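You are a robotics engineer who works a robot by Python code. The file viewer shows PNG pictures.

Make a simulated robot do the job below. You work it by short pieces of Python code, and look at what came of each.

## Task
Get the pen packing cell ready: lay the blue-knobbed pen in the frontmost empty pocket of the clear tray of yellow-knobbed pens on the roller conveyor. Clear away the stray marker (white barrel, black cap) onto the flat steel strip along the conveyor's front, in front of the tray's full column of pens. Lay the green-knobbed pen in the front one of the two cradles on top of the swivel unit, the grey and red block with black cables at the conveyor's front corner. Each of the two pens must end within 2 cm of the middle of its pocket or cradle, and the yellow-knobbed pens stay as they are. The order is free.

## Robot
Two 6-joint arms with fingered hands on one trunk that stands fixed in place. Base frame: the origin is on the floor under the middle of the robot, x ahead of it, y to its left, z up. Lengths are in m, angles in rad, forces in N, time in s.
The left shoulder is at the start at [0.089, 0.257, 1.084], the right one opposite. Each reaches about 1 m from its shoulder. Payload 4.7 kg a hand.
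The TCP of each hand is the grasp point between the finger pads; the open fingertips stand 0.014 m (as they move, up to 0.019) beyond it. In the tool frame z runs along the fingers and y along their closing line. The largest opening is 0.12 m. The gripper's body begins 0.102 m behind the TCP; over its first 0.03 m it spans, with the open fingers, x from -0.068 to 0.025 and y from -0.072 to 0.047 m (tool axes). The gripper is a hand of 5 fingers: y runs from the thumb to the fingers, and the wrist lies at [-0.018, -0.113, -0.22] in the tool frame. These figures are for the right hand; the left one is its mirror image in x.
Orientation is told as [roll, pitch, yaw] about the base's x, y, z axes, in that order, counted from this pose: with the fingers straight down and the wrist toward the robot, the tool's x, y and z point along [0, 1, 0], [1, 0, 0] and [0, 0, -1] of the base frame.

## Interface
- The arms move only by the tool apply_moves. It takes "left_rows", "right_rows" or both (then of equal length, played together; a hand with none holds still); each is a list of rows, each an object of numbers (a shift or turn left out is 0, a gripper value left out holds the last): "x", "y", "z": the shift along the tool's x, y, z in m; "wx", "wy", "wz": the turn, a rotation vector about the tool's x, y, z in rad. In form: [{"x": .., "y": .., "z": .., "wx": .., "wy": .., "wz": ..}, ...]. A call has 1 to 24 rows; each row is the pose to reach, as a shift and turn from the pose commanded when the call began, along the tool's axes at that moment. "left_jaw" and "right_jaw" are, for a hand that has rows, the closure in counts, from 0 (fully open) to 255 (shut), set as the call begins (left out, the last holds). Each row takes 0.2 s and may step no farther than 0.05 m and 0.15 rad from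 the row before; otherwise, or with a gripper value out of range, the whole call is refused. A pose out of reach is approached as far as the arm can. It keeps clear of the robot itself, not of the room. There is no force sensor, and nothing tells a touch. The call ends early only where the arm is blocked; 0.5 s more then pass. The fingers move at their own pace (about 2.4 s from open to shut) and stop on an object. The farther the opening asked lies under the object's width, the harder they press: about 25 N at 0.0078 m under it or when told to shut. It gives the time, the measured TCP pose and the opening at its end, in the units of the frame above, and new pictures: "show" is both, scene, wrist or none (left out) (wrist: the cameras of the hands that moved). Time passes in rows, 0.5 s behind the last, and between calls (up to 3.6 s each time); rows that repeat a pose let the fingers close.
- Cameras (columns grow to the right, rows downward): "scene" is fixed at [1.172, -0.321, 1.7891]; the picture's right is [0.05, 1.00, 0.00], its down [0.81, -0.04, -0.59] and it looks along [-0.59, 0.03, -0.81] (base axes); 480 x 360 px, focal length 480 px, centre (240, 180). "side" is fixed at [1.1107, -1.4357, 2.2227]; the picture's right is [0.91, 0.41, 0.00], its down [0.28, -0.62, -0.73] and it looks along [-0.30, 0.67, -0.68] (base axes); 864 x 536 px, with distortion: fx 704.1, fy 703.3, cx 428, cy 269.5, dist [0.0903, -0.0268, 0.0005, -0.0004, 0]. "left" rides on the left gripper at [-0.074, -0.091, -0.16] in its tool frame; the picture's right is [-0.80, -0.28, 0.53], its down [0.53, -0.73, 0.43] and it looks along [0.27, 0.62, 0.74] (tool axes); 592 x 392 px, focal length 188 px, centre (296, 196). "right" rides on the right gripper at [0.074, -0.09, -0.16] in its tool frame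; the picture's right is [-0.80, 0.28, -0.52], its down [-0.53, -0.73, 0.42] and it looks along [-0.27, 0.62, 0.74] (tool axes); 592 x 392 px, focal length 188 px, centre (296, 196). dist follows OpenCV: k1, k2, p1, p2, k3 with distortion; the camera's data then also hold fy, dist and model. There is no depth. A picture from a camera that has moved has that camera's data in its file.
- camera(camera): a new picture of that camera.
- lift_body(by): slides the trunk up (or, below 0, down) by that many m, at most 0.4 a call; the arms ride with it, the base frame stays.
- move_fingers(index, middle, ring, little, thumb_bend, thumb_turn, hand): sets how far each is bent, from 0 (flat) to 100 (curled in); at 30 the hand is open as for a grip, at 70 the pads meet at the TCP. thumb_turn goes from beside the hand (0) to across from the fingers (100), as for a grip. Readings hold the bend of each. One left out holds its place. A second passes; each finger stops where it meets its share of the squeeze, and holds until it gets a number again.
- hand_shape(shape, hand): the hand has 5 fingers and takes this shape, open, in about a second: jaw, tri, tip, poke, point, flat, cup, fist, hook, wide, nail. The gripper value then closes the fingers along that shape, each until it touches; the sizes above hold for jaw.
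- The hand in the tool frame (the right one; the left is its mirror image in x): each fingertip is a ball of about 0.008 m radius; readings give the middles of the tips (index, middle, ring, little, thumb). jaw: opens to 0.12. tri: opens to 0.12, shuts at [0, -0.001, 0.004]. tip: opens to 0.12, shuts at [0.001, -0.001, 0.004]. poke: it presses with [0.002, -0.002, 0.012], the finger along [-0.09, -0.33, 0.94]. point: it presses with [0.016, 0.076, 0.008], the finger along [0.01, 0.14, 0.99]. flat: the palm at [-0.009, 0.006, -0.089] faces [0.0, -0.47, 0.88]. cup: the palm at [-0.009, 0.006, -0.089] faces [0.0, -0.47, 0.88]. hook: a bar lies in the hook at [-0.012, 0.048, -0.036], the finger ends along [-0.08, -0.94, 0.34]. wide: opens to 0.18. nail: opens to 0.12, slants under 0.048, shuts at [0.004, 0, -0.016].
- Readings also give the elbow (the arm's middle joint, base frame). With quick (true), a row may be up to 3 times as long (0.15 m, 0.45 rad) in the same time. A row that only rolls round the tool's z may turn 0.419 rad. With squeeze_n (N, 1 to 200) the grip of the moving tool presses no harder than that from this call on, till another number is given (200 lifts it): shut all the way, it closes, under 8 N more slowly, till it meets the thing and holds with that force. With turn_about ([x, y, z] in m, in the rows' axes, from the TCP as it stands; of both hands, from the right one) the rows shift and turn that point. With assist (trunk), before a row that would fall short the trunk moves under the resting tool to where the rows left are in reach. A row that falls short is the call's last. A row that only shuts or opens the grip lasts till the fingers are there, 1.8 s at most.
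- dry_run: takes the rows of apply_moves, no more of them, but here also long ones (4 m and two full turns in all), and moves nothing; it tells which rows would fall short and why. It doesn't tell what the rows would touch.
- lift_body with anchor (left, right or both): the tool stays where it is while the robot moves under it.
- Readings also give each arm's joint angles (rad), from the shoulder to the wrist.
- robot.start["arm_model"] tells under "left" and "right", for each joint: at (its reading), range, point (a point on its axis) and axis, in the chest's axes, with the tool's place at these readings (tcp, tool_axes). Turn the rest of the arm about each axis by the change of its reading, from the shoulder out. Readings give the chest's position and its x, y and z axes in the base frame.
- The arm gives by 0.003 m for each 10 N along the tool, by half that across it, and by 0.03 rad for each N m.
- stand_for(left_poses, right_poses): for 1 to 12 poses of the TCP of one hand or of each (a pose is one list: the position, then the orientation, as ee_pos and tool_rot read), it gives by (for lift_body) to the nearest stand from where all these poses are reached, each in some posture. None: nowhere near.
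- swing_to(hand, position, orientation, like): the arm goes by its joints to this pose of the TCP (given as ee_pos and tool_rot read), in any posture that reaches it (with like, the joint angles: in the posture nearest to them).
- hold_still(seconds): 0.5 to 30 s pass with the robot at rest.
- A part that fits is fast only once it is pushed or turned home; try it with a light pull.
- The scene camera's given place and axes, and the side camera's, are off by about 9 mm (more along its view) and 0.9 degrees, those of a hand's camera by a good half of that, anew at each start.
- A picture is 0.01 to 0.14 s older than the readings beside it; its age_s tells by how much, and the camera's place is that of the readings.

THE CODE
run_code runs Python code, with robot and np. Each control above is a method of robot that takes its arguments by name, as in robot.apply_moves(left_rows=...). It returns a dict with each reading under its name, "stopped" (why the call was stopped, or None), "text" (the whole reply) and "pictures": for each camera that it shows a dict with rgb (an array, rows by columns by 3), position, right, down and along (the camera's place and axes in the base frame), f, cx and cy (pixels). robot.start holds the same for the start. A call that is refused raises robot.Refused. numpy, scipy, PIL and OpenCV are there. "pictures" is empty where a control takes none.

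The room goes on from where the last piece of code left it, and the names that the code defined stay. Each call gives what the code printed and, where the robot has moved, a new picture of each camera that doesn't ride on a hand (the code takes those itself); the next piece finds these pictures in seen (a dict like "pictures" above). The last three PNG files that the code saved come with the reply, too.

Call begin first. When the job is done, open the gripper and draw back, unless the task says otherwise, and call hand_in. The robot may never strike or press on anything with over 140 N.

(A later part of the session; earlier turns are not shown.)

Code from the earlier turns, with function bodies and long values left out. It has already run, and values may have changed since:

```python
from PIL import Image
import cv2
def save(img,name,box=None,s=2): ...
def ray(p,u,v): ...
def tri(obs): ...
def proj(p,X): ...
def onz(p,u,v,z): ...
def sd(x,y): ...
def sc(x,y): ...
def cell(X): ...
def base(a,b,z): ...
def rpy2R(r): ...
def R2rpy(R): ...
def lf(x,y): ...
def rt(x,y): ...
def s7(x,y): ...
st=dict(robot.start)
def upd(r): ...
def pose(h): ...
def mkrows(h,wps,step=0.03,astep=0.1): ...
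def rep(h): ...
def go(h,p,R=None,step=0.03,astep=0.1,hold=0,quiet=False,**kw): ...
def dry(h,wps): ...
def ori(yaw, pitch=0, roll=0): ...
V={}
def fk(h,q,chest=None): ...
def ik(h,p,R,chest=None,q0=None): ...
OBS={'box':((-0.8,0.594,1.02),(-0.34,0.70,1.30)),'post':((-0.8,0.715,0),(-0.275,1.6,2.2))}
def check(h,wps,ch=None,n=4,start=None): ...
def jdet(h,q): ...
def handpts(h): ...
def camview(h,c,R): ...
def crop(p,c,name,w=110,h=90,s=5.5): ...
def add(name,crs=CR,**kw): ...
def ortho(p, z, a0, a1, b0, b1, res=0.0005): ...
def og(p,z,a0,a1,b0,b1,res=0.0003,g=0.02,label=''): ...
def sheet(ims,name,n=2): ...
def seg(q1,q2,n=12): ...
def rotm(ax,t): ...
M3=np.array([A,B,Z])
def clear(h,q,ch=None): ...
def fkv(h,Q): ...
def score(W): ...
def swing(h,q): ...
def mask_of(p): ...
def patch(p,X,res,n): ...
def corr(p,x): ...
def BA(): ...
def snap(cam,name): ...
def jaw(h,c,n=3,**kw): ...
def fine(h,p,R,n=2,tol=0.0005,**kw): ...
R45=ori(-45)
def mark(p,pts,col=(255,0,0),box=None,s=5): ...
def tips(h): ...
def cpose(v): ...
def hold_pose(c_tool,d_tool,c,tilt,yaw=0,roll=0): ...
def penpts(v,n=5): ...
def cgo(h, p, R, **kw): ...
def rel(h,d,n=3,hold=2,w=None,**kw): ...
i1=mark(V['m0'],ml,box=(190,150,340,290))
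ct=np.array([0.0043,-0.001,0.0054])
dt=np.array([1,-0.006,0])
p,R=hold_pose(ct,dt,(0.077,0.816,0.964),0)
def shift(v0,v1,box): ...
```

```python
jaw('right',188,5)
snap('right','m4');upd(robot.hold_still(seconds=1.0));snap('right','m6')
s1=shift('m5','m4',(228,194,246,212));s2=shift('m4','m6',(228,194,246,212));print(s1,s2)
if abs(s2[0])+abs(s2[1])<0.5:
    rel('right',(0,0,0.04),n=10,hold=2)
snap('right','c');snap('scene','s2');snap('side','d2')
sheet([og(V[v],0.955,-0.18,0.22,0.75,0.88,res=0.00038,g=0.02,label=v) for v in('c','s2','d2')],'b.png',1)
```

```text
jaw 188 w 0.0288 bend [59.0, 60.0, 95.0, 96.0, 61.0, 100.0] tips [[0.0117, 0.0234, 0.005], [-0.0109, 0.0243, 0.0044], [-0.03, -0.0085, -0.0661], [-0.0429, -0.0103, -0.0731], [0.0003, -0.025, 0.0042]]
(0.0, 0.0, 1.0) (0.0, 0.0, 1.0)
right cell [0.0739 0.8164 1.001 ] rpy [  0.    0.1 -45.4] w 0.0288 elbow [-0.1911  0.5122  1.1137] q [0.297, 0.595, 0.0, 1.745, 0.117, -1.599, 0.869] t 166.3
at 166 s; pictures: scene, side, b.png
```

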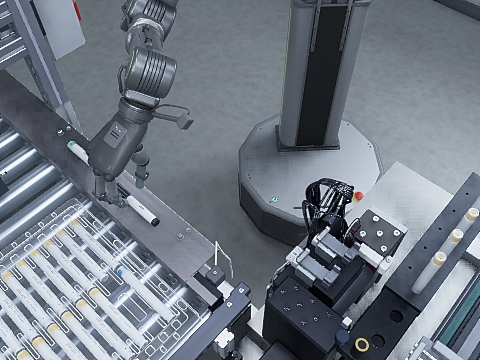

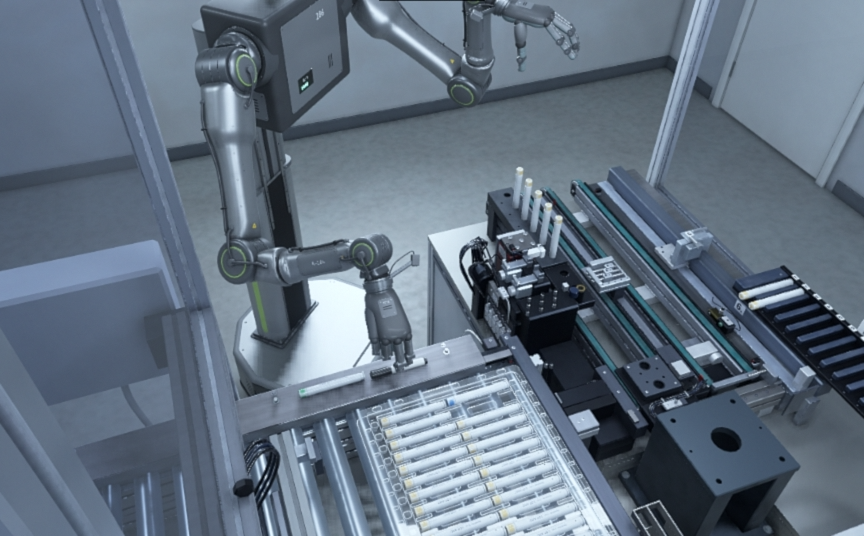

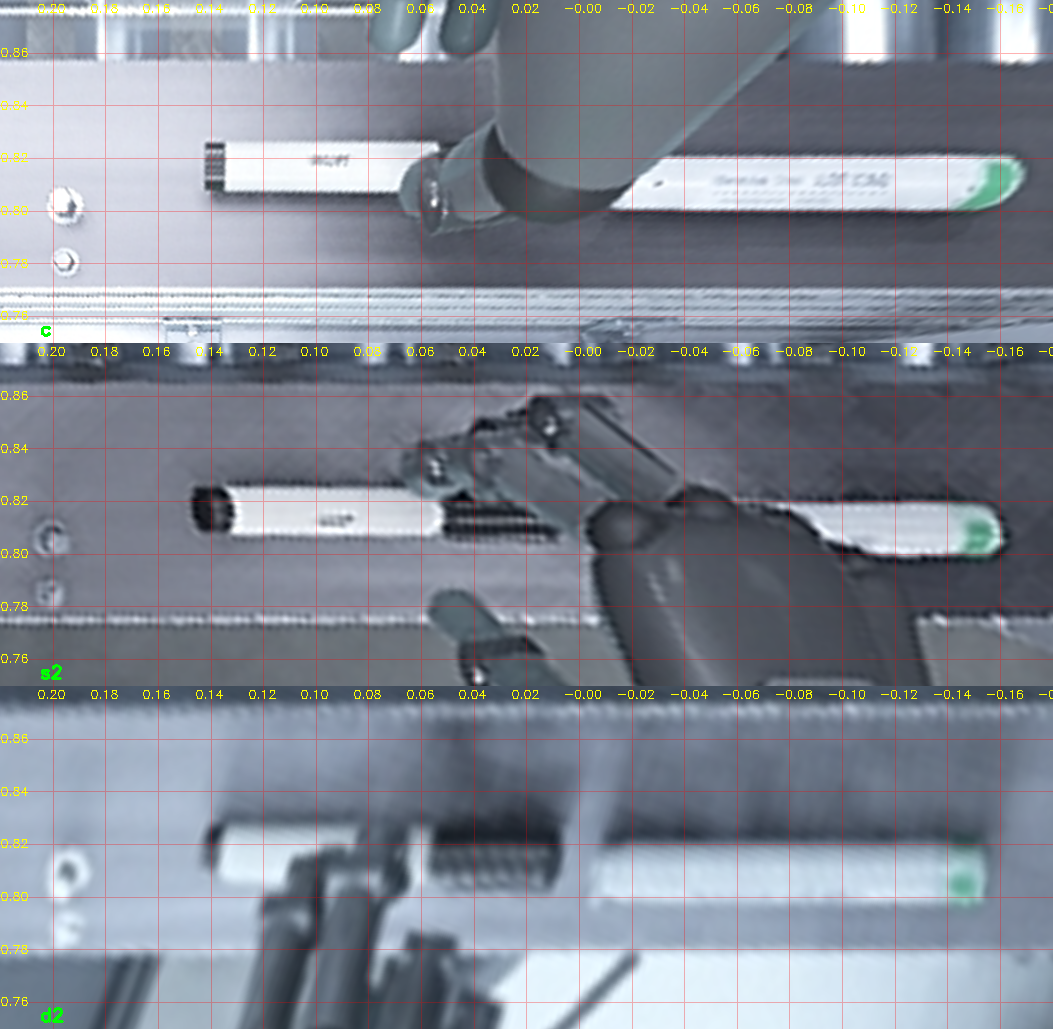

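```python
for ch in (1.44,1.46):
  for pitch in (-20,-10,0,10,20):
    for roll in (-10,0,10):
        out=[]
        for z in (0.961,0.985):
            R=ori(-45,pitch,roll);q,e,m=ik('right',base(-0.078,0.8095,z),R,ch);c=clear('right',q,ch);pts=fk('right',q,ch)[2]
            out.append((np.round(cell(pts[3]),2),c['box'],c['post'],c['sw'],round(m,2)))
        print(ch,pitch,roll,np.round(cell(pts[5]),2),*out)
```

```text
1.44 -20 -10 [-0.06  0.63  1.15] (array([-0.31,  0.42,  1.09]), 0.093, 0.137, 0.076, np.float64(0.65)) (array([-0.32,  0.43,  1.1 ]), 0.083, 0.137, 0.064, np.float64(0.59))
1.44 -20 0 [-0.1   0.63  1.15] (array([-0.35,  0.42,  1.12]), 0.069, 0.121, 0.051, np.float64(0.63)) (array([-0.36,  0.43,  1.13]), 0.059, 0.118, 0.04, np.float64(0.58))
1.44 -20 10 [-0.13  0.63  1.15] (array([-0.38,  0.42,  1.14]), 0.047, 0.097, 0.03, np.float64(0.65)) (array([-0.39,  0.43,  1.15]), 0.038, 0.095, 0.02, np.float64(0.6))
1.44 -10 -10 [-0.06  0.66  1.18] (array([-0.31,  0.46,  1.12]), 0.066, 0.119, 0.048, np.float64(0.6)) (array([-0.32,  0.47,  1.13]), 0.056, 0.114, 0.037, np.float64(0.54))
1.44 -10 0 [-0.1   0.66  1.18] (array([-0.35,  0.45,  1.14]), 0.043, 0.096, 0.026, np.float64(0.66)) (array([-0.36,  0.47,  1.15]), 0.034, 0.091, 0.014, np.float64(0.61))
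1.44 -10 10 [-0.13  0.66  1.18] (array([-0.38,  0.45,  1.16]), 0.024, 0.073, 0.007, np.float64(0.67)) (array([-0.39,  0.46,  1.18]), 0.015, 0.069, -0.004, np.float64(0.63))
1.44 0 -10 [-0.06  0.7   1.21] (array([-0.31,  0.49,  1.14]), 0.043, 0.094, 0.025, np.float64(0.51)) (array([-0.31,  0.5 ,  1.15]), 0.032, 0.089, 0.013, np.float64(0.46))
1.44 0 0 [-0.1   0.7   1.21] (array([-0.35,  0.49,  1.16]), 0.019, 0.071, 0.003, np.float64(0.68)) (array([-0.35,  0.5 ,  1.17]), 0.01, 0.066, -0.009, np.float64(0.64))
1.44 0 10 [-0.13  0.7   1.2 ] (array([-0.38,  0.48,  1.18]), 0.001, 0.049, -0.014, np.float64(0.74)) (array([-0.39,  0.49,  1.2 ]), -0.008, 0.045, -0.024, np.float64(0.69))
1.44 10 -10 [-0.06  0.74  1.22] (array([-0.3 ,  0.52,  1.16]), 0.029, 0.072, 0.015, np.float64(0.44)) (array([-0.3 ,  0.52,  1.17]), 0.019, 0.066, 0.005, np.float64(0.39))
1.44 10 0 [-0.1   0.74  1.22] (array([-0.33,  0.51,  1.18]), 0.006, 0.048, -0.009, np.float64(0.61)) (array([-0.34,  0.52,  1.19]), -0.004, 0.043, -0.02, np.float64(0.57))
1.44 10 10 [-0.13  0.73  1.22] (array([-0.37,  0.5 ,  1.19]), -0.013, 0.026, -0.028, np.float64(0.8)) (array([-0.37,  0.51,  1.21]), -0.022, 0.022, -0.038, np.float64(0.78))
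1.44 20 -10 [-0.06  0.78  1.23] (array([-0.28,  0.54,  1.17]), 0.022, 0.057, 0.023, np.float64(0.37)) (array([-0.28,  0.55,  1.18]), 0.013, 0.052, 0.016, np.float64(0.33))
1.44 20 0 [-0.1   0.78  1.23] (array([-0.31,  0.53,  1.19]), -0.0, 0.032, -0.01, np.float64(0.52)) (array([-0.32,  0.54,  1.2 ]), -0.009, 0.027, -0.019, np.float64(0.49))
1.44 20 10 [-0.13  0.78  1.22] (array([-0.35,  0.53,  1.2 ]), -0.017, 0.009, -0.028, np.float64(0.7)) (array([-0.35,  0.53,  1.22]), -0.024, 0.004, -0.037, np.float64(0.67))
1.46 -20 -10 [-0.06  0.63  1.15] (array([-0.3 ,  0.41,  1.11]), 0.101, 0.137, 0.085, np.float64(0.69)) (array([-0.31,  0.42,  1.12]), 0.092, 0.137, 0.074, np.float64(0.64))
1.46 -20 0 [-0.1   0.63  1.15] (array([-0.34,  0.41,  1.13]), 0.076, 0.124, 0.06, np.float64(0.68)) (array([-0.35,  0.42,  1.14]), 0.067, 0.121, 0.049, np.float64(0.62))
1.46 -20 10 [-0.13  0.63  1.15] (array([-0.37,  0.41,  1.15]), 0.053, 0.099, 0.038, np.float64(0.7)) (array([-0.38,  0.42,  1.16]), 0.045, 0.097, 0.028, np.float64(0.64))
1.46 -10 -10 [-0.06  0.66  1.18] (array([-0.31,  0.45,  1.13]), 0.074, 0.124, 0.057, np.float64(0.65)) (array([-0.31,  0.46,  1.14]), 0.064, 0.118, 0.046, np.float64(0.59))
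1.46 -10 0 [-0.1   0.66  1.18] (array([-0.34,  0.45,  1.15]), 0.05, 0.099, 0.034, np.float64(0.7)) (array([-0.35,  0.46,  1.16]), 0.041, 0.095, 0.024, np.float64(0.65))
1.46 -10 10 [-0.13  0.66  1.18] (array([-0.38,  0.44,  1.17]), 0.03, 0.075, 0.015, np.float64(0.72)) (array([-0.39,  0.45,  1.18]), 0.022, 0.072, 0.005, np.float64(0.67))
1.46 0 -10 [-0.06  0.7   1.21] (array([-0.3 ,  0.48,  1.15]), 0.051, 0.099, 0.035, np.float64(0.55)) (array([-0.31,  0.49,  1.16]), 0.041, 0.093, 0.023, np.float64(0.5))
1.46 0 0 [-0.1   0.7   1.21] (array([-0.34,  0.48,  1.17]), 0.028, 0.074, 0.012, np.float64(0.72)) (array([-0.35,  0.49,  1.18]), 0.018, 0.07, 0.001, np.float64(0.68))
1.46 0 10 [-0.13  0.7   1.2 ] (array([-0.37,  0.47,  1.19]), 0.008, 0.052, -0.006, np.float64(0.78)) (array([-0.38,  0.48,  1.2 ]), -0.001, 0.048, -0.016, np.float64(0.73))
1.46 10 -10 [-0.06  0.74  1.22] (array([-0.29,  0.51,  1.17]), 0.036, 0.077, 0.023, np.float64(0.48)) (array([-0.3 ,  0.52,  1.18]), 0.027, 0.071, 0.013, np.float64(0.43))
1.46 10 0 [-0.1   0.74  1.22] (array([-0.33,  0.5 ,  1.18]), 0.014, 0.052, 0.0, np.float64(0.64)) (array([-0.33,  0.51,  1.2 ]), 0.005, 0.047, -0.011, np.float64(0.6))
1.46 10 10 [-0.13  0.73  1.22] (array([-0.36,  0.5 ,  1.2 ]), -0.006, 0.029, -0.019, np.float64(0.83)) (array([-0.37,  0.51,  1.22]), -0.015, 0.025, -0.029, np.float64(0.8))
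1.46 20 -10 [-0.06  0.78  1.23] (array([-0.27,  0.53,  1.18]), 0.03, 0.062, 0.029, np.float64(0.4)) (array([-0.28,  0.54,  1.19]), 0.021, 0.057, 0.022, np.float64(0.36))
1.46 20 0 [-0.1   0.78  1.23] (array([-0.31,  0.53,  1.2 ]), 0.007, 0.037, -0.002, np.float64(0.55)) (array([-0.32,  0.54,  1.21]), -0.002, 0.032, -0.011, np.float64(0.51))
1.46 20 10 [-0.13  0.78  1.22] (array([-0.34,  0.52,  1.21]), -0.011, 0.012, -0.02, np.float64(0.72)) (array([-0.35,  0.53,  1.22]), -0.018, 0.008, -0.03, np.float64(0.69))
at 166 s; pictures: none, as the robot has not moved
```

```python
print(st['trunk travel left (down, up)'])
upd(robot.lift_body(by=0.018));print(st['chest position'])
Rg=ori(-45,-7)
go('right',base(0.0,0.8095,0.992),ori(-45,-12),step=0.02,hold=2,right_jaw=165)
check('right',[(base(-0.081,0.8095,0.987),ori(-45,-10)),(base(-0.081,0.8095,0.962),Rg)],n=2)
save(snap('side','d2')['rgb'],'a.png',(100,120,420,420),3.5)
```

```text
[-0.918, 0.022]
[0.0065, -0.0019, 1.4574]
right cell [0.0001 0.8077 0.9932] rpy [ -0.1 -12.  -45. ] w 0.0396 elbow [-0.2727  0.4552  1.1143] q [0.058, 0.628, 0.0, 1.883, -0.04, -1.37, 0.955] t 169.0
[-0.04   0.809  0.99 ] [-0.01  0.72  0.    1.87  0.05 -1.31  1.  ] e 0.0 m 0.64 [-0.32  0.46  1.14] {'box': 0.063, 'post': 0.119, 'sw': 0.044}
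[-0.081  0.809  0.987] [-0.08  0.82  0.    1.87  0.13 -1.25  1.05] e 0.0 m 0.64 [-0.36  0.46  1.16] {'box': 0.037, 'post': 0.092, 'sw': 0.02}
[-0.081  0.809  0.974] [-0.08  0.8   0.    1.84  0.14 -1.24  1.04] e 0.0 m 0.67 [-0.35  0.46  1.16] {'box': 0.039, 'post': 0.09, 'sw': 0.022}
[-0.081  0.809  0.962] [-0.07  0.79  0.    1.81  0.16 -1.22  1.02] e 0.0 m 0.71 [-0.35  0.46  1.16] {'box': 0.04, 'post': 0.089, 'sw': 0.025}
at 169 s; pictures: scene, side, a.png
```

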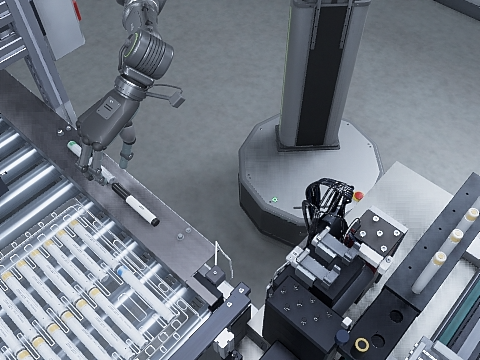

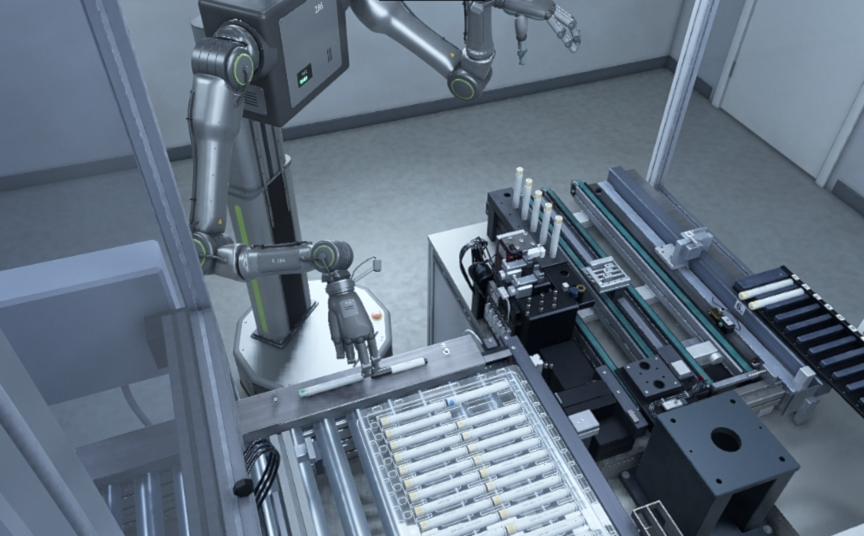

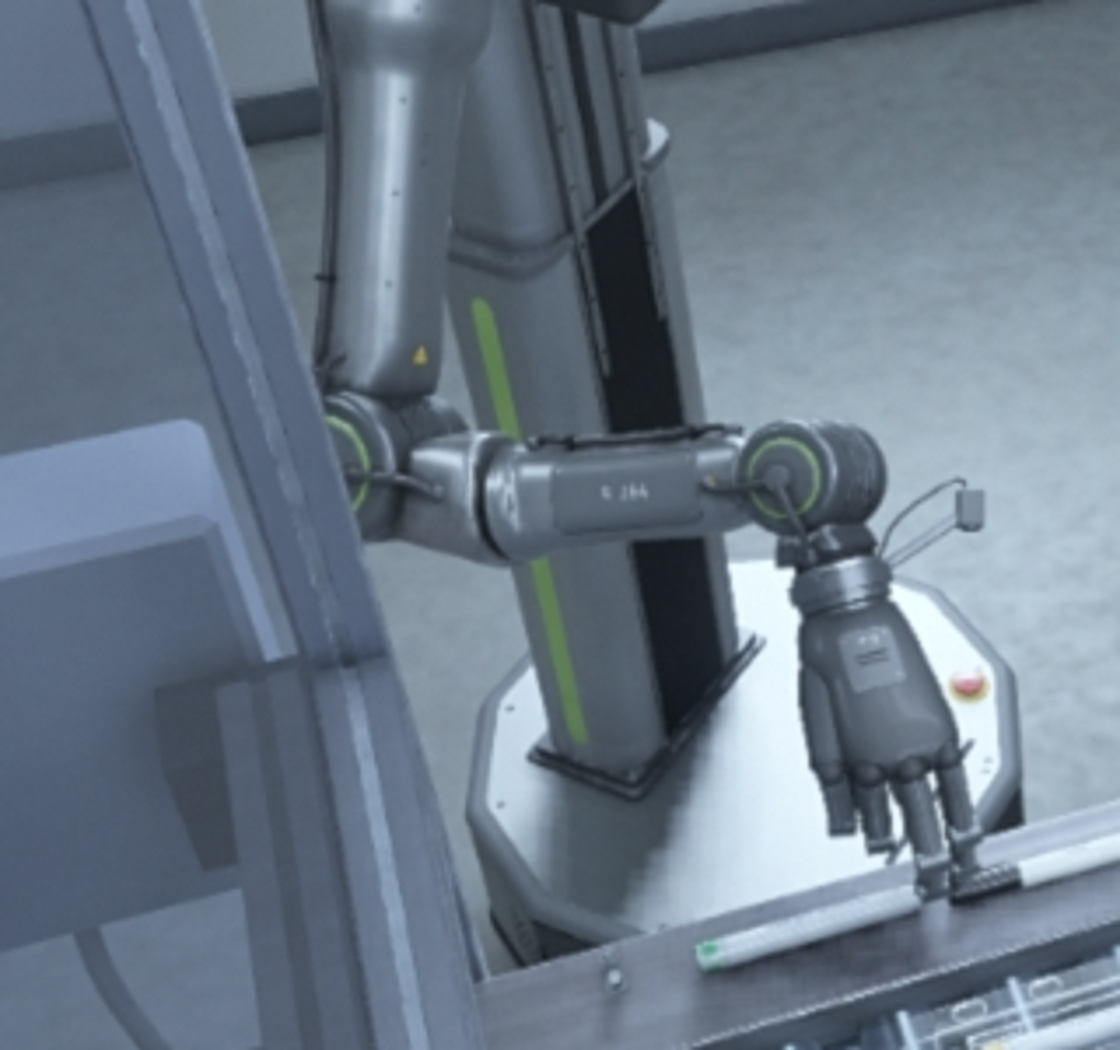

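```python
OBS['sw']=((-0.44,0.562,1.05),(-0.365,0.6,1.12));OBS['btn']=((-0.6,0.582,1.05),(-0.36,0.6,1.28));OBS['box']=((-0.8,0.596,1.02),(-0.33,0.70,1.30))
def clear2(q):
    p,R,pts=fk('right',q);s=np.linspace(0,1,15)[:,None];out={}
    for nm,a,b in(('elb',pts[3],pts[3]),('fore',pts[4],pts[5])):
        C=(a+(b-a)*s)@M3.T;out[nm]={n:round(float(np.linalg.norm(C-np.clip(C,lo,hi),axis=1).min()),3) for n,(lo,hi) in OBS.items()}
    return out
ok=True
for p,R in [(base(-0.082,0.8095,0.987),ori(-45,-12)),(base(-0.082,0.8095,0.962),Rg)]:
    c=clear2(ik('right',p,R)[0]);print(c);ok&=min(c['elb'].values())>0.09 and min(c['fore'].values())>0.07
if ok:
    go('right',base(-0.082,0.8095,0.988),ori(-45,-12),step=0.012,hold=3)
    snap('right','c');snap('scene','s2');snap('side','d2');print([cell(t) for t in tips('right')])
    sheet([og(V[v],0.955,-0.18,0.16,0.75,0.88,res=0.00033,g=0.02,label=v) for v in('c','s2','d2')],'b.png',1)
```

```text
{'elb': {'box': 0.144, 'post': 0.263, 'sw': 0.118, 'btn': 0.13}, 'fore': {'box': 0.081, 'post': 0.149, 'sw': 0.094, 'btn': 0.093}}
{'elb': {'box': 0.139, 'post': 0.258, 'sw': 0.113, 'btn': 0.126}, 'fore': {'box': 0.078, 'post': 0.141, 'sw': 0.094, 'btn': 0.094}}
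right cell [-0.0804  0.8108  0.9871] rpy [  0.1 -12.  -45. ] w 0.0396 elbow [-0.3606  0.451   1.1591] q [-0.096, 0.805, 0.0, 1.899, 0.079, -1.241, 1.07] t 171.1
[array([-0.0699,  0.8398,  0.9883]), array([-0.0908,  0.8415,  0.9886]), array([-0.1103,  0.7886,  1.0494]), array([-0.1234,  0.7856,  1.0564]), array([-0.0807,  0.7809,  0.9771])]
at 171 s; pictures: scene, side, b.png
```

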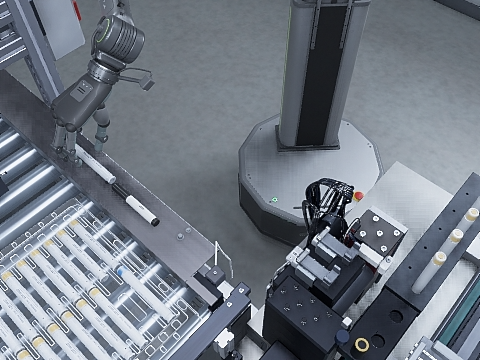

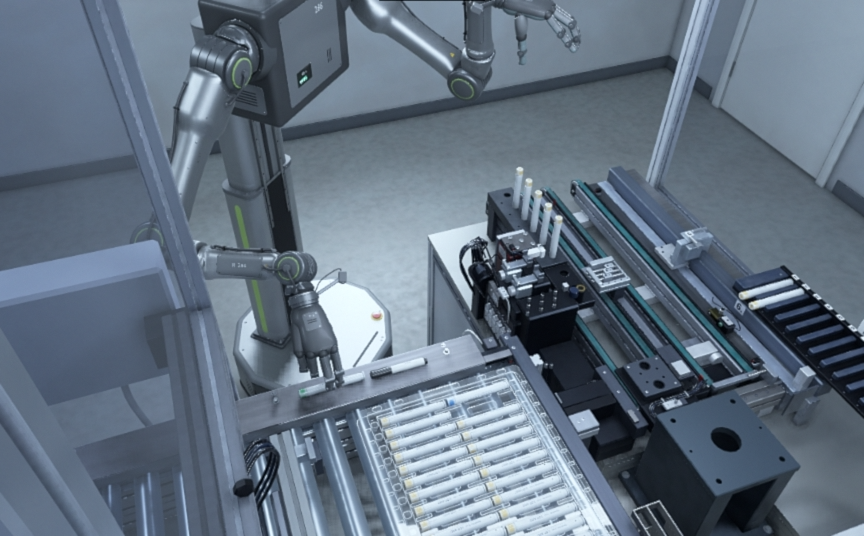

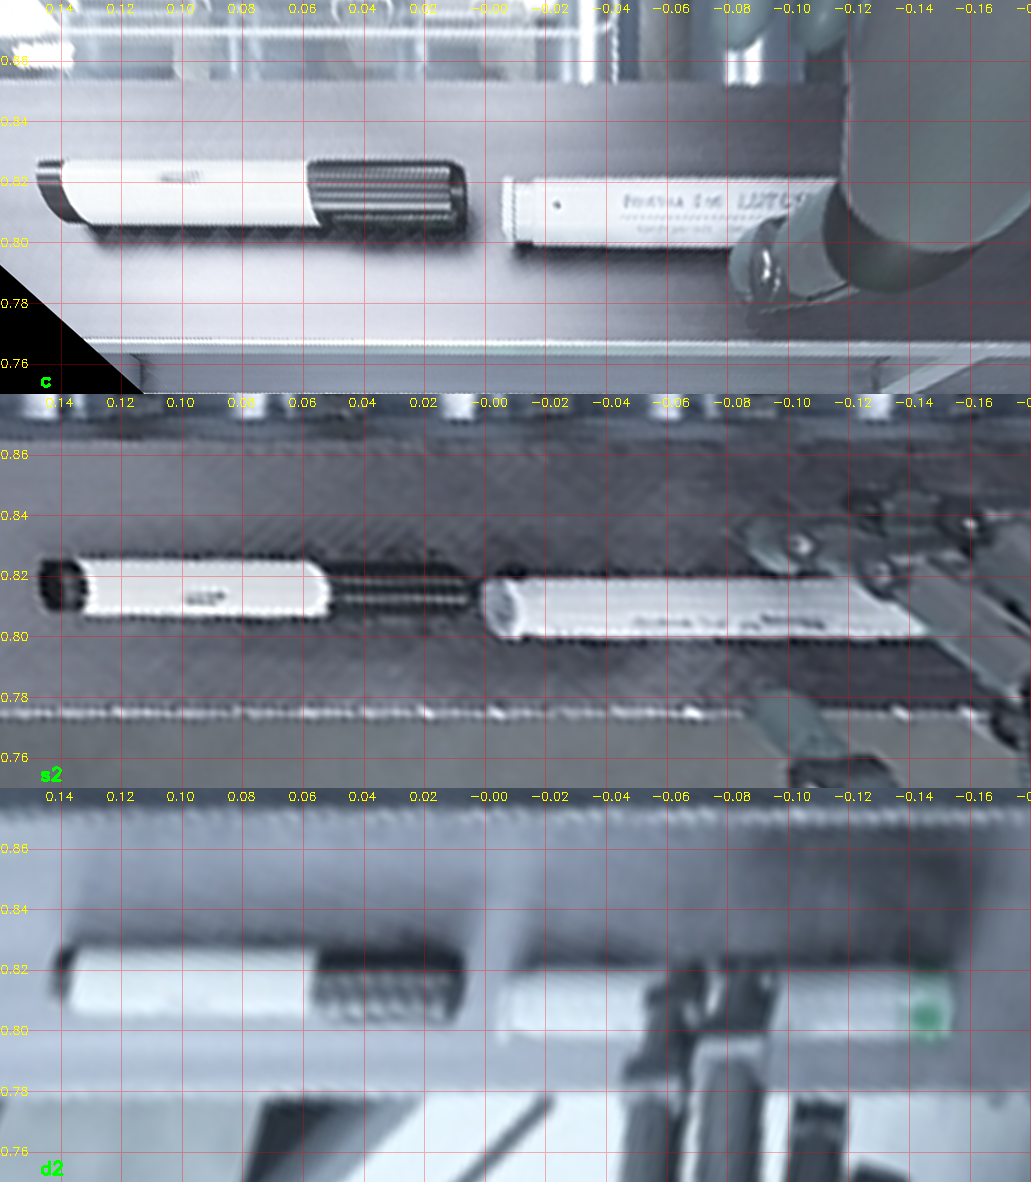

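```python
Rg=ori(-45,-4.5);print(clear2(ik('right',base(-0.082,0.8095,0.965),Rg)[0]))
go('right',base(-0.0815,0.8098,0.970),ori(-45,-6),step=0.005,astep=0.03,hold=3,right_jaw=182)
snap('right','g0');print(cell(cpose(V['g0'])[0]))
s=shift('c','g0',(228,194,246,212))
Image.fromarray(mark(V['g0'],tips('right')+[base(a,0.8095,0.955) for a in np.linspace(-0.157,-0.007,5)],box=(170,130,380,330))).save('a.png')
print([cell(t) for t in tips('right')])
```

```text
{'elb': {'box': 0.129, 'post': 0.248, 'sw': 0.106, 'btn': 0.116}, 'fore': {'box': 0.071, 'post': 0.133, 'sw': 0.094, 'btn': 0.089}}
right cell [-0.0844  0.8094  0.9699] rpy [  0.   -6.2 -44.9] w 0.0357 elbow [-0.3572  0.4617  1.1674] q [-0.07, 0.817, 0.0, 1.84, 0.188, -1.258, 1.026] t 172.6
[-0.0833  0.8089  0.9713]
[array([-0.0748,  0.8345,  0.9671]), array([-0.0956,  0.8359,  0.968 ]), array([-0.1143,  0.7936,  1.0342]), array([-0.1277,  0.7915,  1.0425]), array([-0.0845,  0.7824,  0.9644])]
at 173 s; pictures: scene, side, a.png
```

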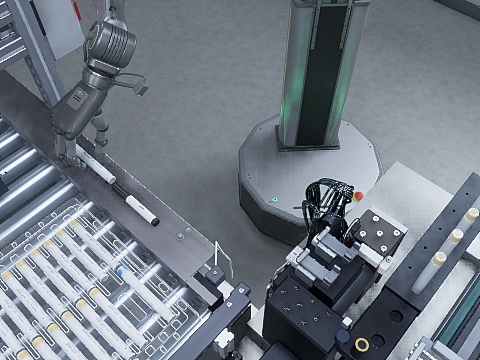

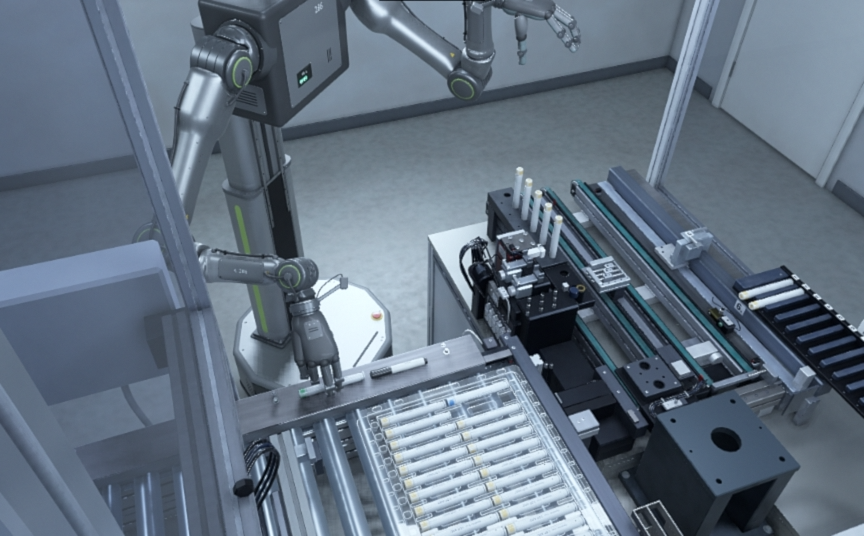

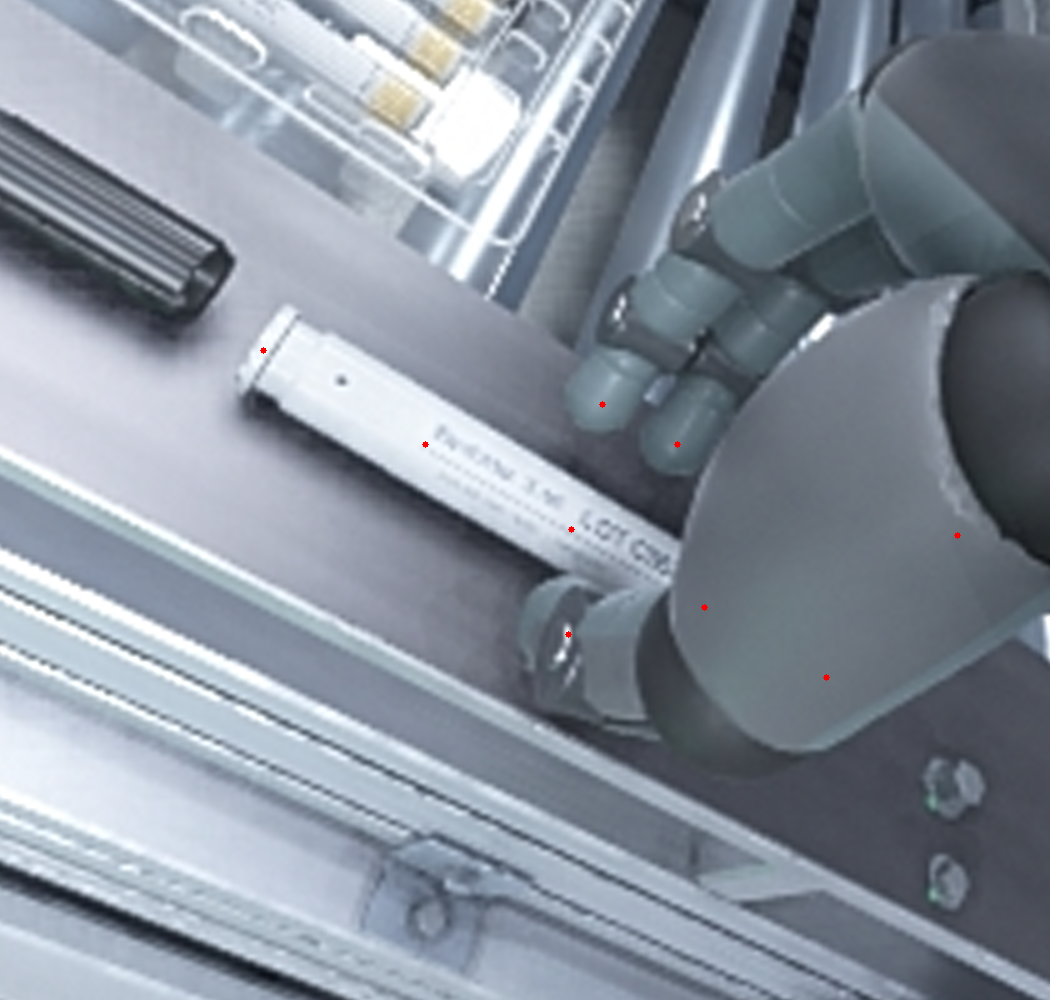

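```python
rel('right',(0.002,0.0008,-0.0095),n=4,hold=3,w=(1.5,0,0))
print([cell(t) for t in tips('right')])
jaw('right',255,10,squeeze_n=7)
snap('right','g1');print(cell(cpose(V['g1'])[0]),cell(pose('right')[0]),[cell(t) for t in tips('right')])
if 0.010<st['right_gripper_width']<0.02:
    rel('right',(0.0,0,0.008),n=3,hold=4)
snap('right','g2');print(st['right_fingertips'],shift('g1','g2',(250,205,285,235)))
sheet([mark(V['g1'],[],box=(190,150,340,290)),mark(V['g2'],[],box=(190,150,340,290))],'a.png')
Image.fromarray(og(V['g1'],0.955,-0.18,0.06,0.76,0.86,res=0.0002,g=0.01)).save('b.png')
```

```text
right cell [-0.0803  0.81    0.9618] rpy [ -0.1  -4.8 -45. ] w 0.0331 elbow [-0.352   0.4643  1.1607] q [-0.056, 0.808, 0.0, 1.808, 0.209, -1.257, 1.005] t 174.2
[array([-0.0707,  0.8351,  0.9584]), array([-0.0915,  0.8365,  0.9592]), array([-0.11  ,  0.7958,  1.0265]), array([-0.1234,  0.7939,  1.0349]), array([-0.0796,  0.7845,  0.9561])]
jaw 255 w 0.0137 bend [65.0, 65.0, 100.0, 100.0, 66.0, 100.0] tips [[0.0113, 0.0149, 0.0057], [-0.0104, 0.0159, 0.0037], [-0.0289, -0.0054, -0.0783], [-0.0441, -0.0078, -0.0853], [-0.0003, -0.0162, 0.0036]]
[-0.0811  0.8105  0.9611] [-0.0806  0.8099  0.9611] [array([-0.0693,  0.8252,  0.9567]), array([-0.091 ,  0.8261,  0.9588]), array([-0.1094,  0.7979,  1.0387]), array([-0.1246,  0.7949,  1.0455]), array([-0.0809,  0.7941,  0.9561])]
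right cell [-0.0808  0.8092  0.968 ] rpy [ -0.1  -4.9 -45. ] w 0.0135 elbow [-0.3511  0.466   1.165 ] q [-0.056, 0.82, 0.0, 1.824, 0.218, -1.269, 1.012] t 178.7
[[0.0113, 0.0149, 0.0057], [-0.0104, 0.0159, 0.0037], [-0.0289, -0.0054, -0.0783], [-0.0441, -0.0078, -0.0853], [-0.0003, -0.0162, 0.0036]] (-0.4, 1.0, 0.98)
at 179 s; pictures: scene, side, a.png, b.png
```

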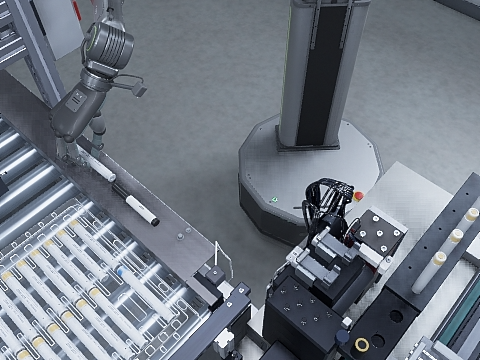

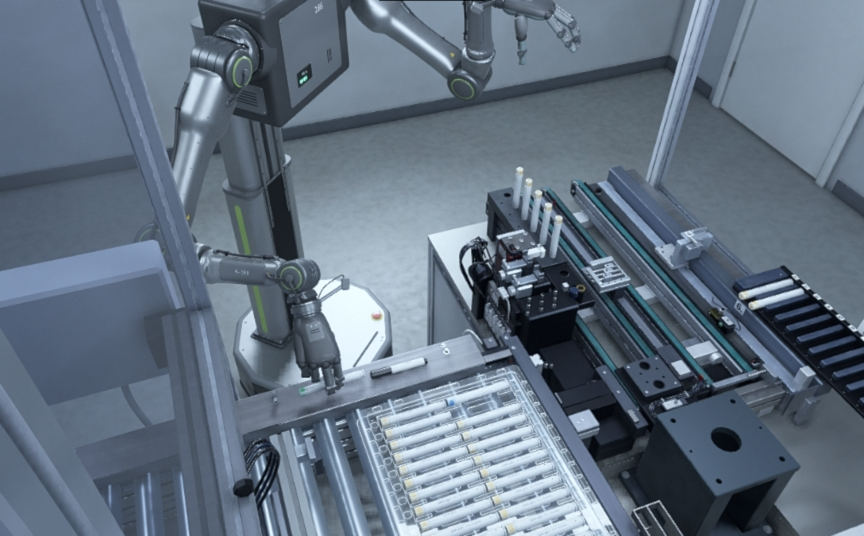

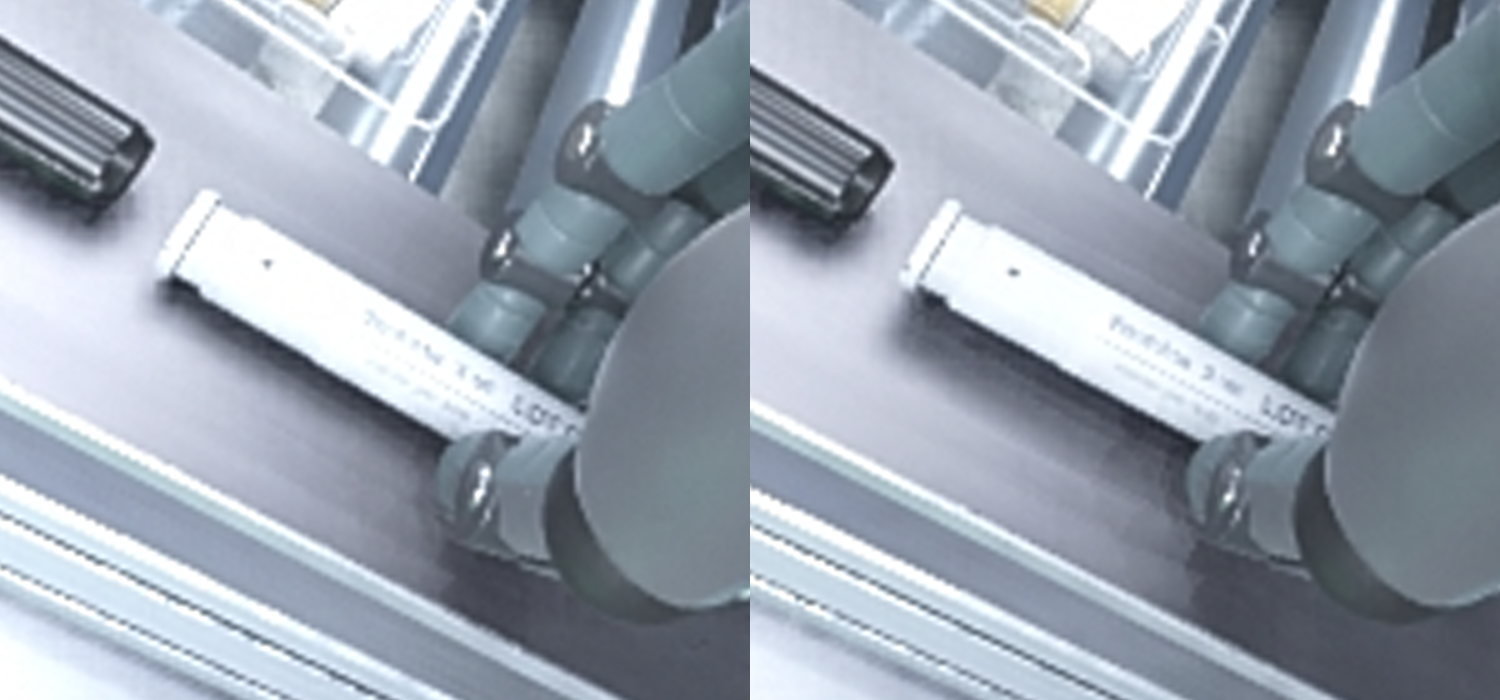

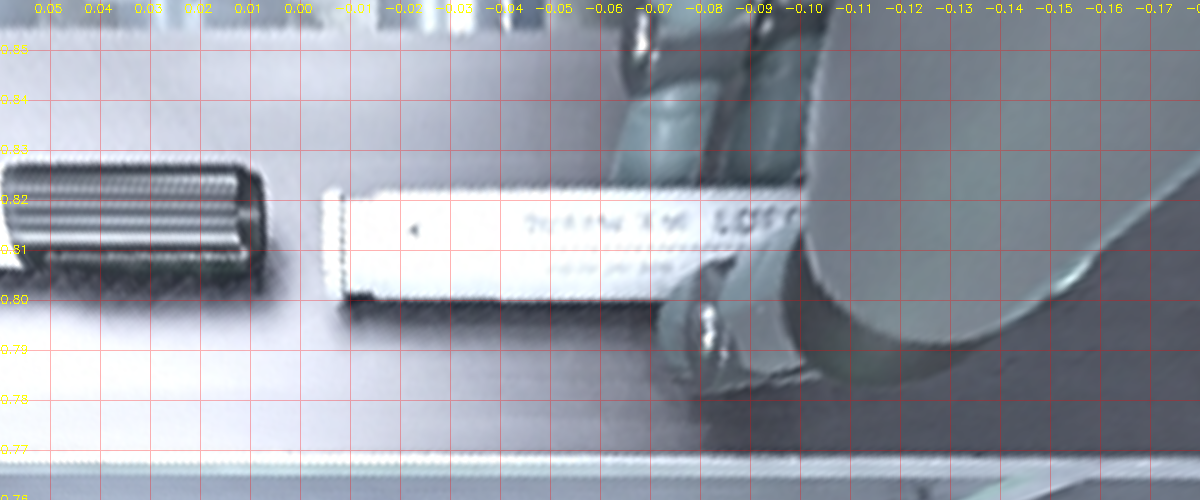

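```python
print(clear2(ik('right',base(-0.081,0.8095,1.0),ori(-45,-13))[0]))
go('right',base(-0.081,0.8095,0.998),ori(-45,-13),step=0.006,astep=0.04,hold=1)
snap('right','g3');s=shift('g2','g3',(250,205,285,235));print(s)
if abs(s[0])+abs(s[1])<3:
    go('right',base(0.05,0.815,1.02),ori(-45,-10),step=0.015)
    go('right',base(0.25,0.82,1.07),ori(-45,0),step=0.02)
    go('right',base(0.44,0.79,1.085),ori(-45,0),step=0.02,hold=2)
    snap('right','g3');print(shift('g2','g3',(250,205,285,235)),st['right_fingertips'])
sheet([mark(V['g2'],[],box=(190,150,340,290)),mark(V['g3'],[],box=(190,150,340,290))],'a.png')
```

```text
{'elb': {'box': 0.14, 'post': 0.259, 'sw': 0.115, 'btn': 0.126}, 'fore': {'box': 0.078, 'post': 0.149, 'sw': 0.093, 'btn': 0.09}}
right cell [-0.0817  0.8101  0.9988] rpy [  0.  -12.7 -45. ] w 0.0157 elbow [-0.3659  0.4571  1.1649] q [-0.099, 0.822, 0.0, 1.923, 0.079, -1.258, 1.082] t 180.4
(0.0, -0.8, 0.92)
right cell [0.0496 0.8153 1.02  ] rpy [  0.  -10.1 -45. ] w 0.0157 elbow [-0.2237  0.4791  1.1095] q [0.187, 0.576, 0.0, 1.857, -0.044, -1.484, 0.895] t 182.9
right cell [0.2506 0.8195 1.0708] rpy [  0.1   0.2 -45.3] w 0.0157 elbow [-0.0065  0.5226  1.1593] q [0.637, 0.333, 0.0, 1.492, -0.141, -1.677, 0.798] t 185.7
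right cell [0.4393 0.7881 1.0847] rpy [  0.2  -0.2 -44.5] w 0.0157 elbow [0.1469 0.497  1.246 ] q [0.977, 0.101, 0.0, 0.937, -0.342, -1.487, 0.946] t 188.9
(0.4, -0.6, 0.93) [[0.0114, 0.0151, 0.0041], [-0.0104, 0.0159, 0.0037], [-0.0289, -0.0054, -0.0783], [-0.0441, -0.0078, -0.0853], [0.0009, -0.0156, 0.0034]]
at 189 s; pictures: scene, side, a.png
```

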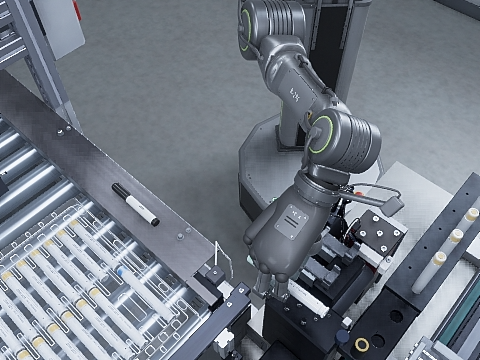

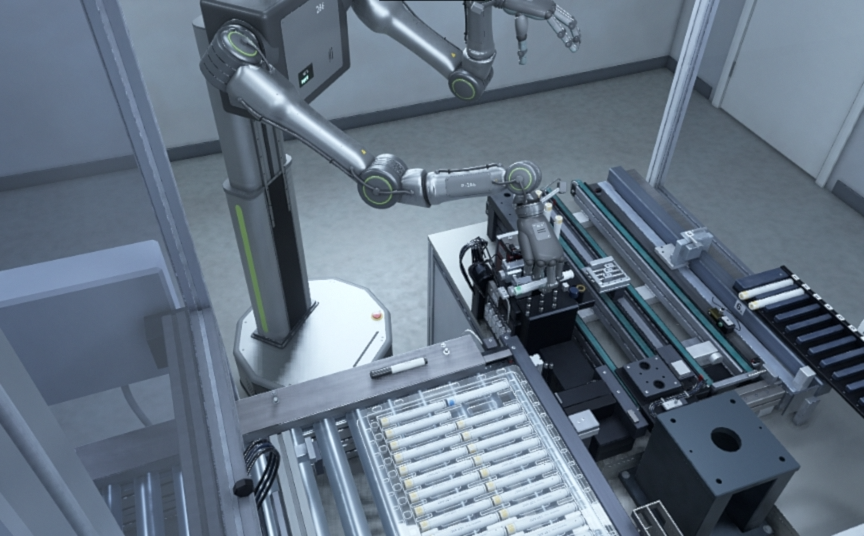

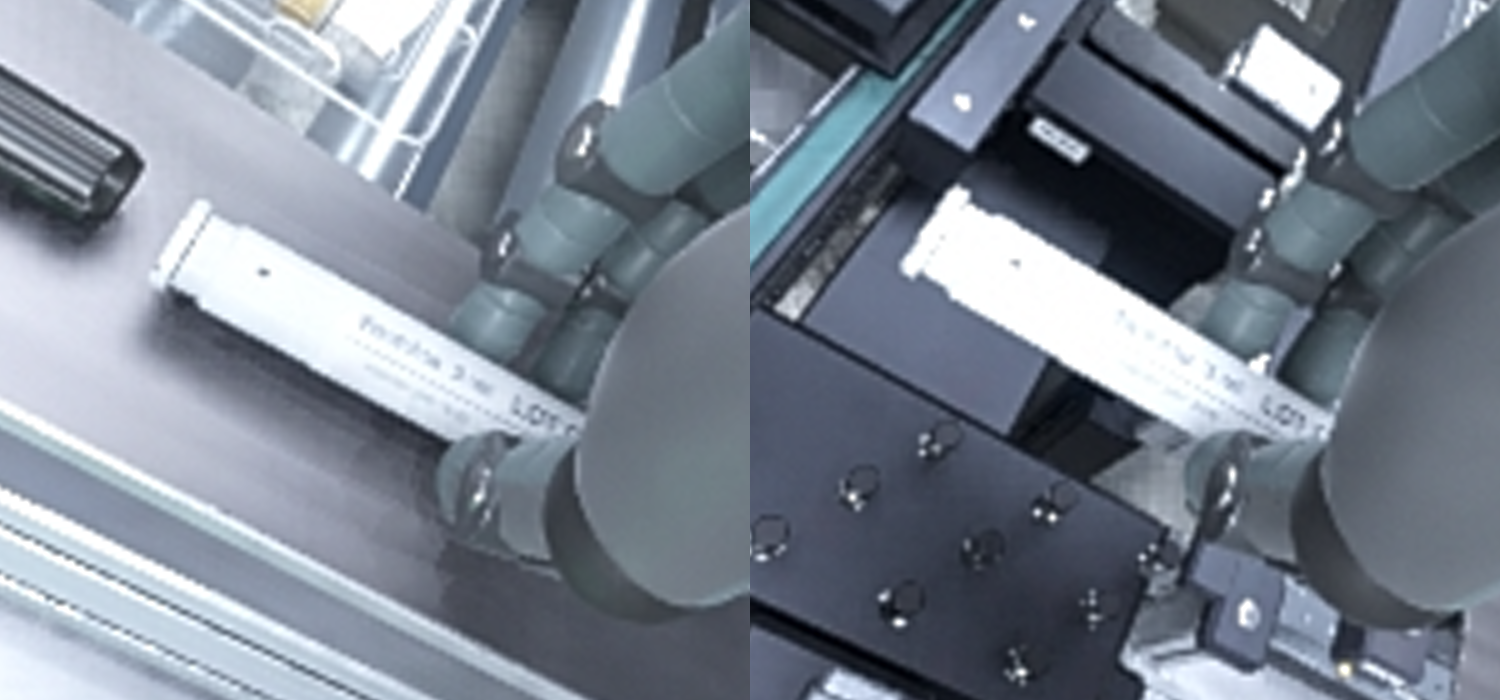

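```python
ct=np.array([0.001,0.0002,0.006]);dt=np.array([1,0.0,0])
p,R=hold_pose(ct,dt,(0.449,0.646,1.078),10);p2,R2_=hold_pose(ct,dt,(0.449,0.646,1.03),10)
dry('right',[(p,R),(p2,R2_)])
go('right',p,R,step=0.015,astep=0.04,hold=3)
p,R=hold_pose(ct,dt,(0.449,0.646,1.056),10)
go('right',p,R,step=0.006,hold=3)
snap('right','c');snap('scene','s2');snap('side','d2')
print([cell(x) for x in penpts('c',3)],[cell(t) for t in tips('right')])
cr=[base(0.4785,0.6585,1.0337),base(0.4785,0.633,1.0337),base(0.418,0.6585,1.026),base(0.418,0.633,1.026)]
Image.fromarray(mark(V['c'],penpts('c')+cr,box=(170,130,380,330))).save('b.png')
sheet([og(V[v],z,0.36,0.55,0.59,0.72,res=0.00028,g=0.01,label=v+str(z)) for z in (1.056,1.031) for v in ('c','d2')],'a.png',2)
```

```text
every row is in reach
right fingertips at the last pose, as now bent (base frame): [[0.794, -0.143, 1.029], [0.78, -0.158, 1.029], [0.762, -0.167, 1.114], [0.75, -0.177, 1.12], [0.765, -0.128, 1.036]]
right cell [0.4499 0.6484 1.0845] rpy [ -0.5   9.9 -45.3] w 0.0147 elbow [0.1589 0.4267 1.2016] q [0.881, -0.058, 0.0, 1.225, -0.361, -1.805, 0.939] t 191.6
right cell [0.448  0.6454 1.0618] rpy [  0.2  10.  -45. ] w 0.0147 elbow [0.1538 0.4241 1.1907] q [0.846, -0.065, 0.0, 1.223, -0.365, -1.763, 0.949] t 193.1
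[array([0.3737, 0.6442, 1.0562]), array([0.4482, 0.6446, 1.0565]), array([0.5227, 0.645 , 1.0568])] [array([0.4594, 0.6595, 1.0552]), array([0.4376, 0.6604, 1.0553]), array([0.4187, 0.6537, 1.1397]), array([0.4035, 0.6525, 1.147 ]), array([0.4488, 0.6289, 1.0607])]
at 193 s; pictures: scene, side, b.png, a.png
```

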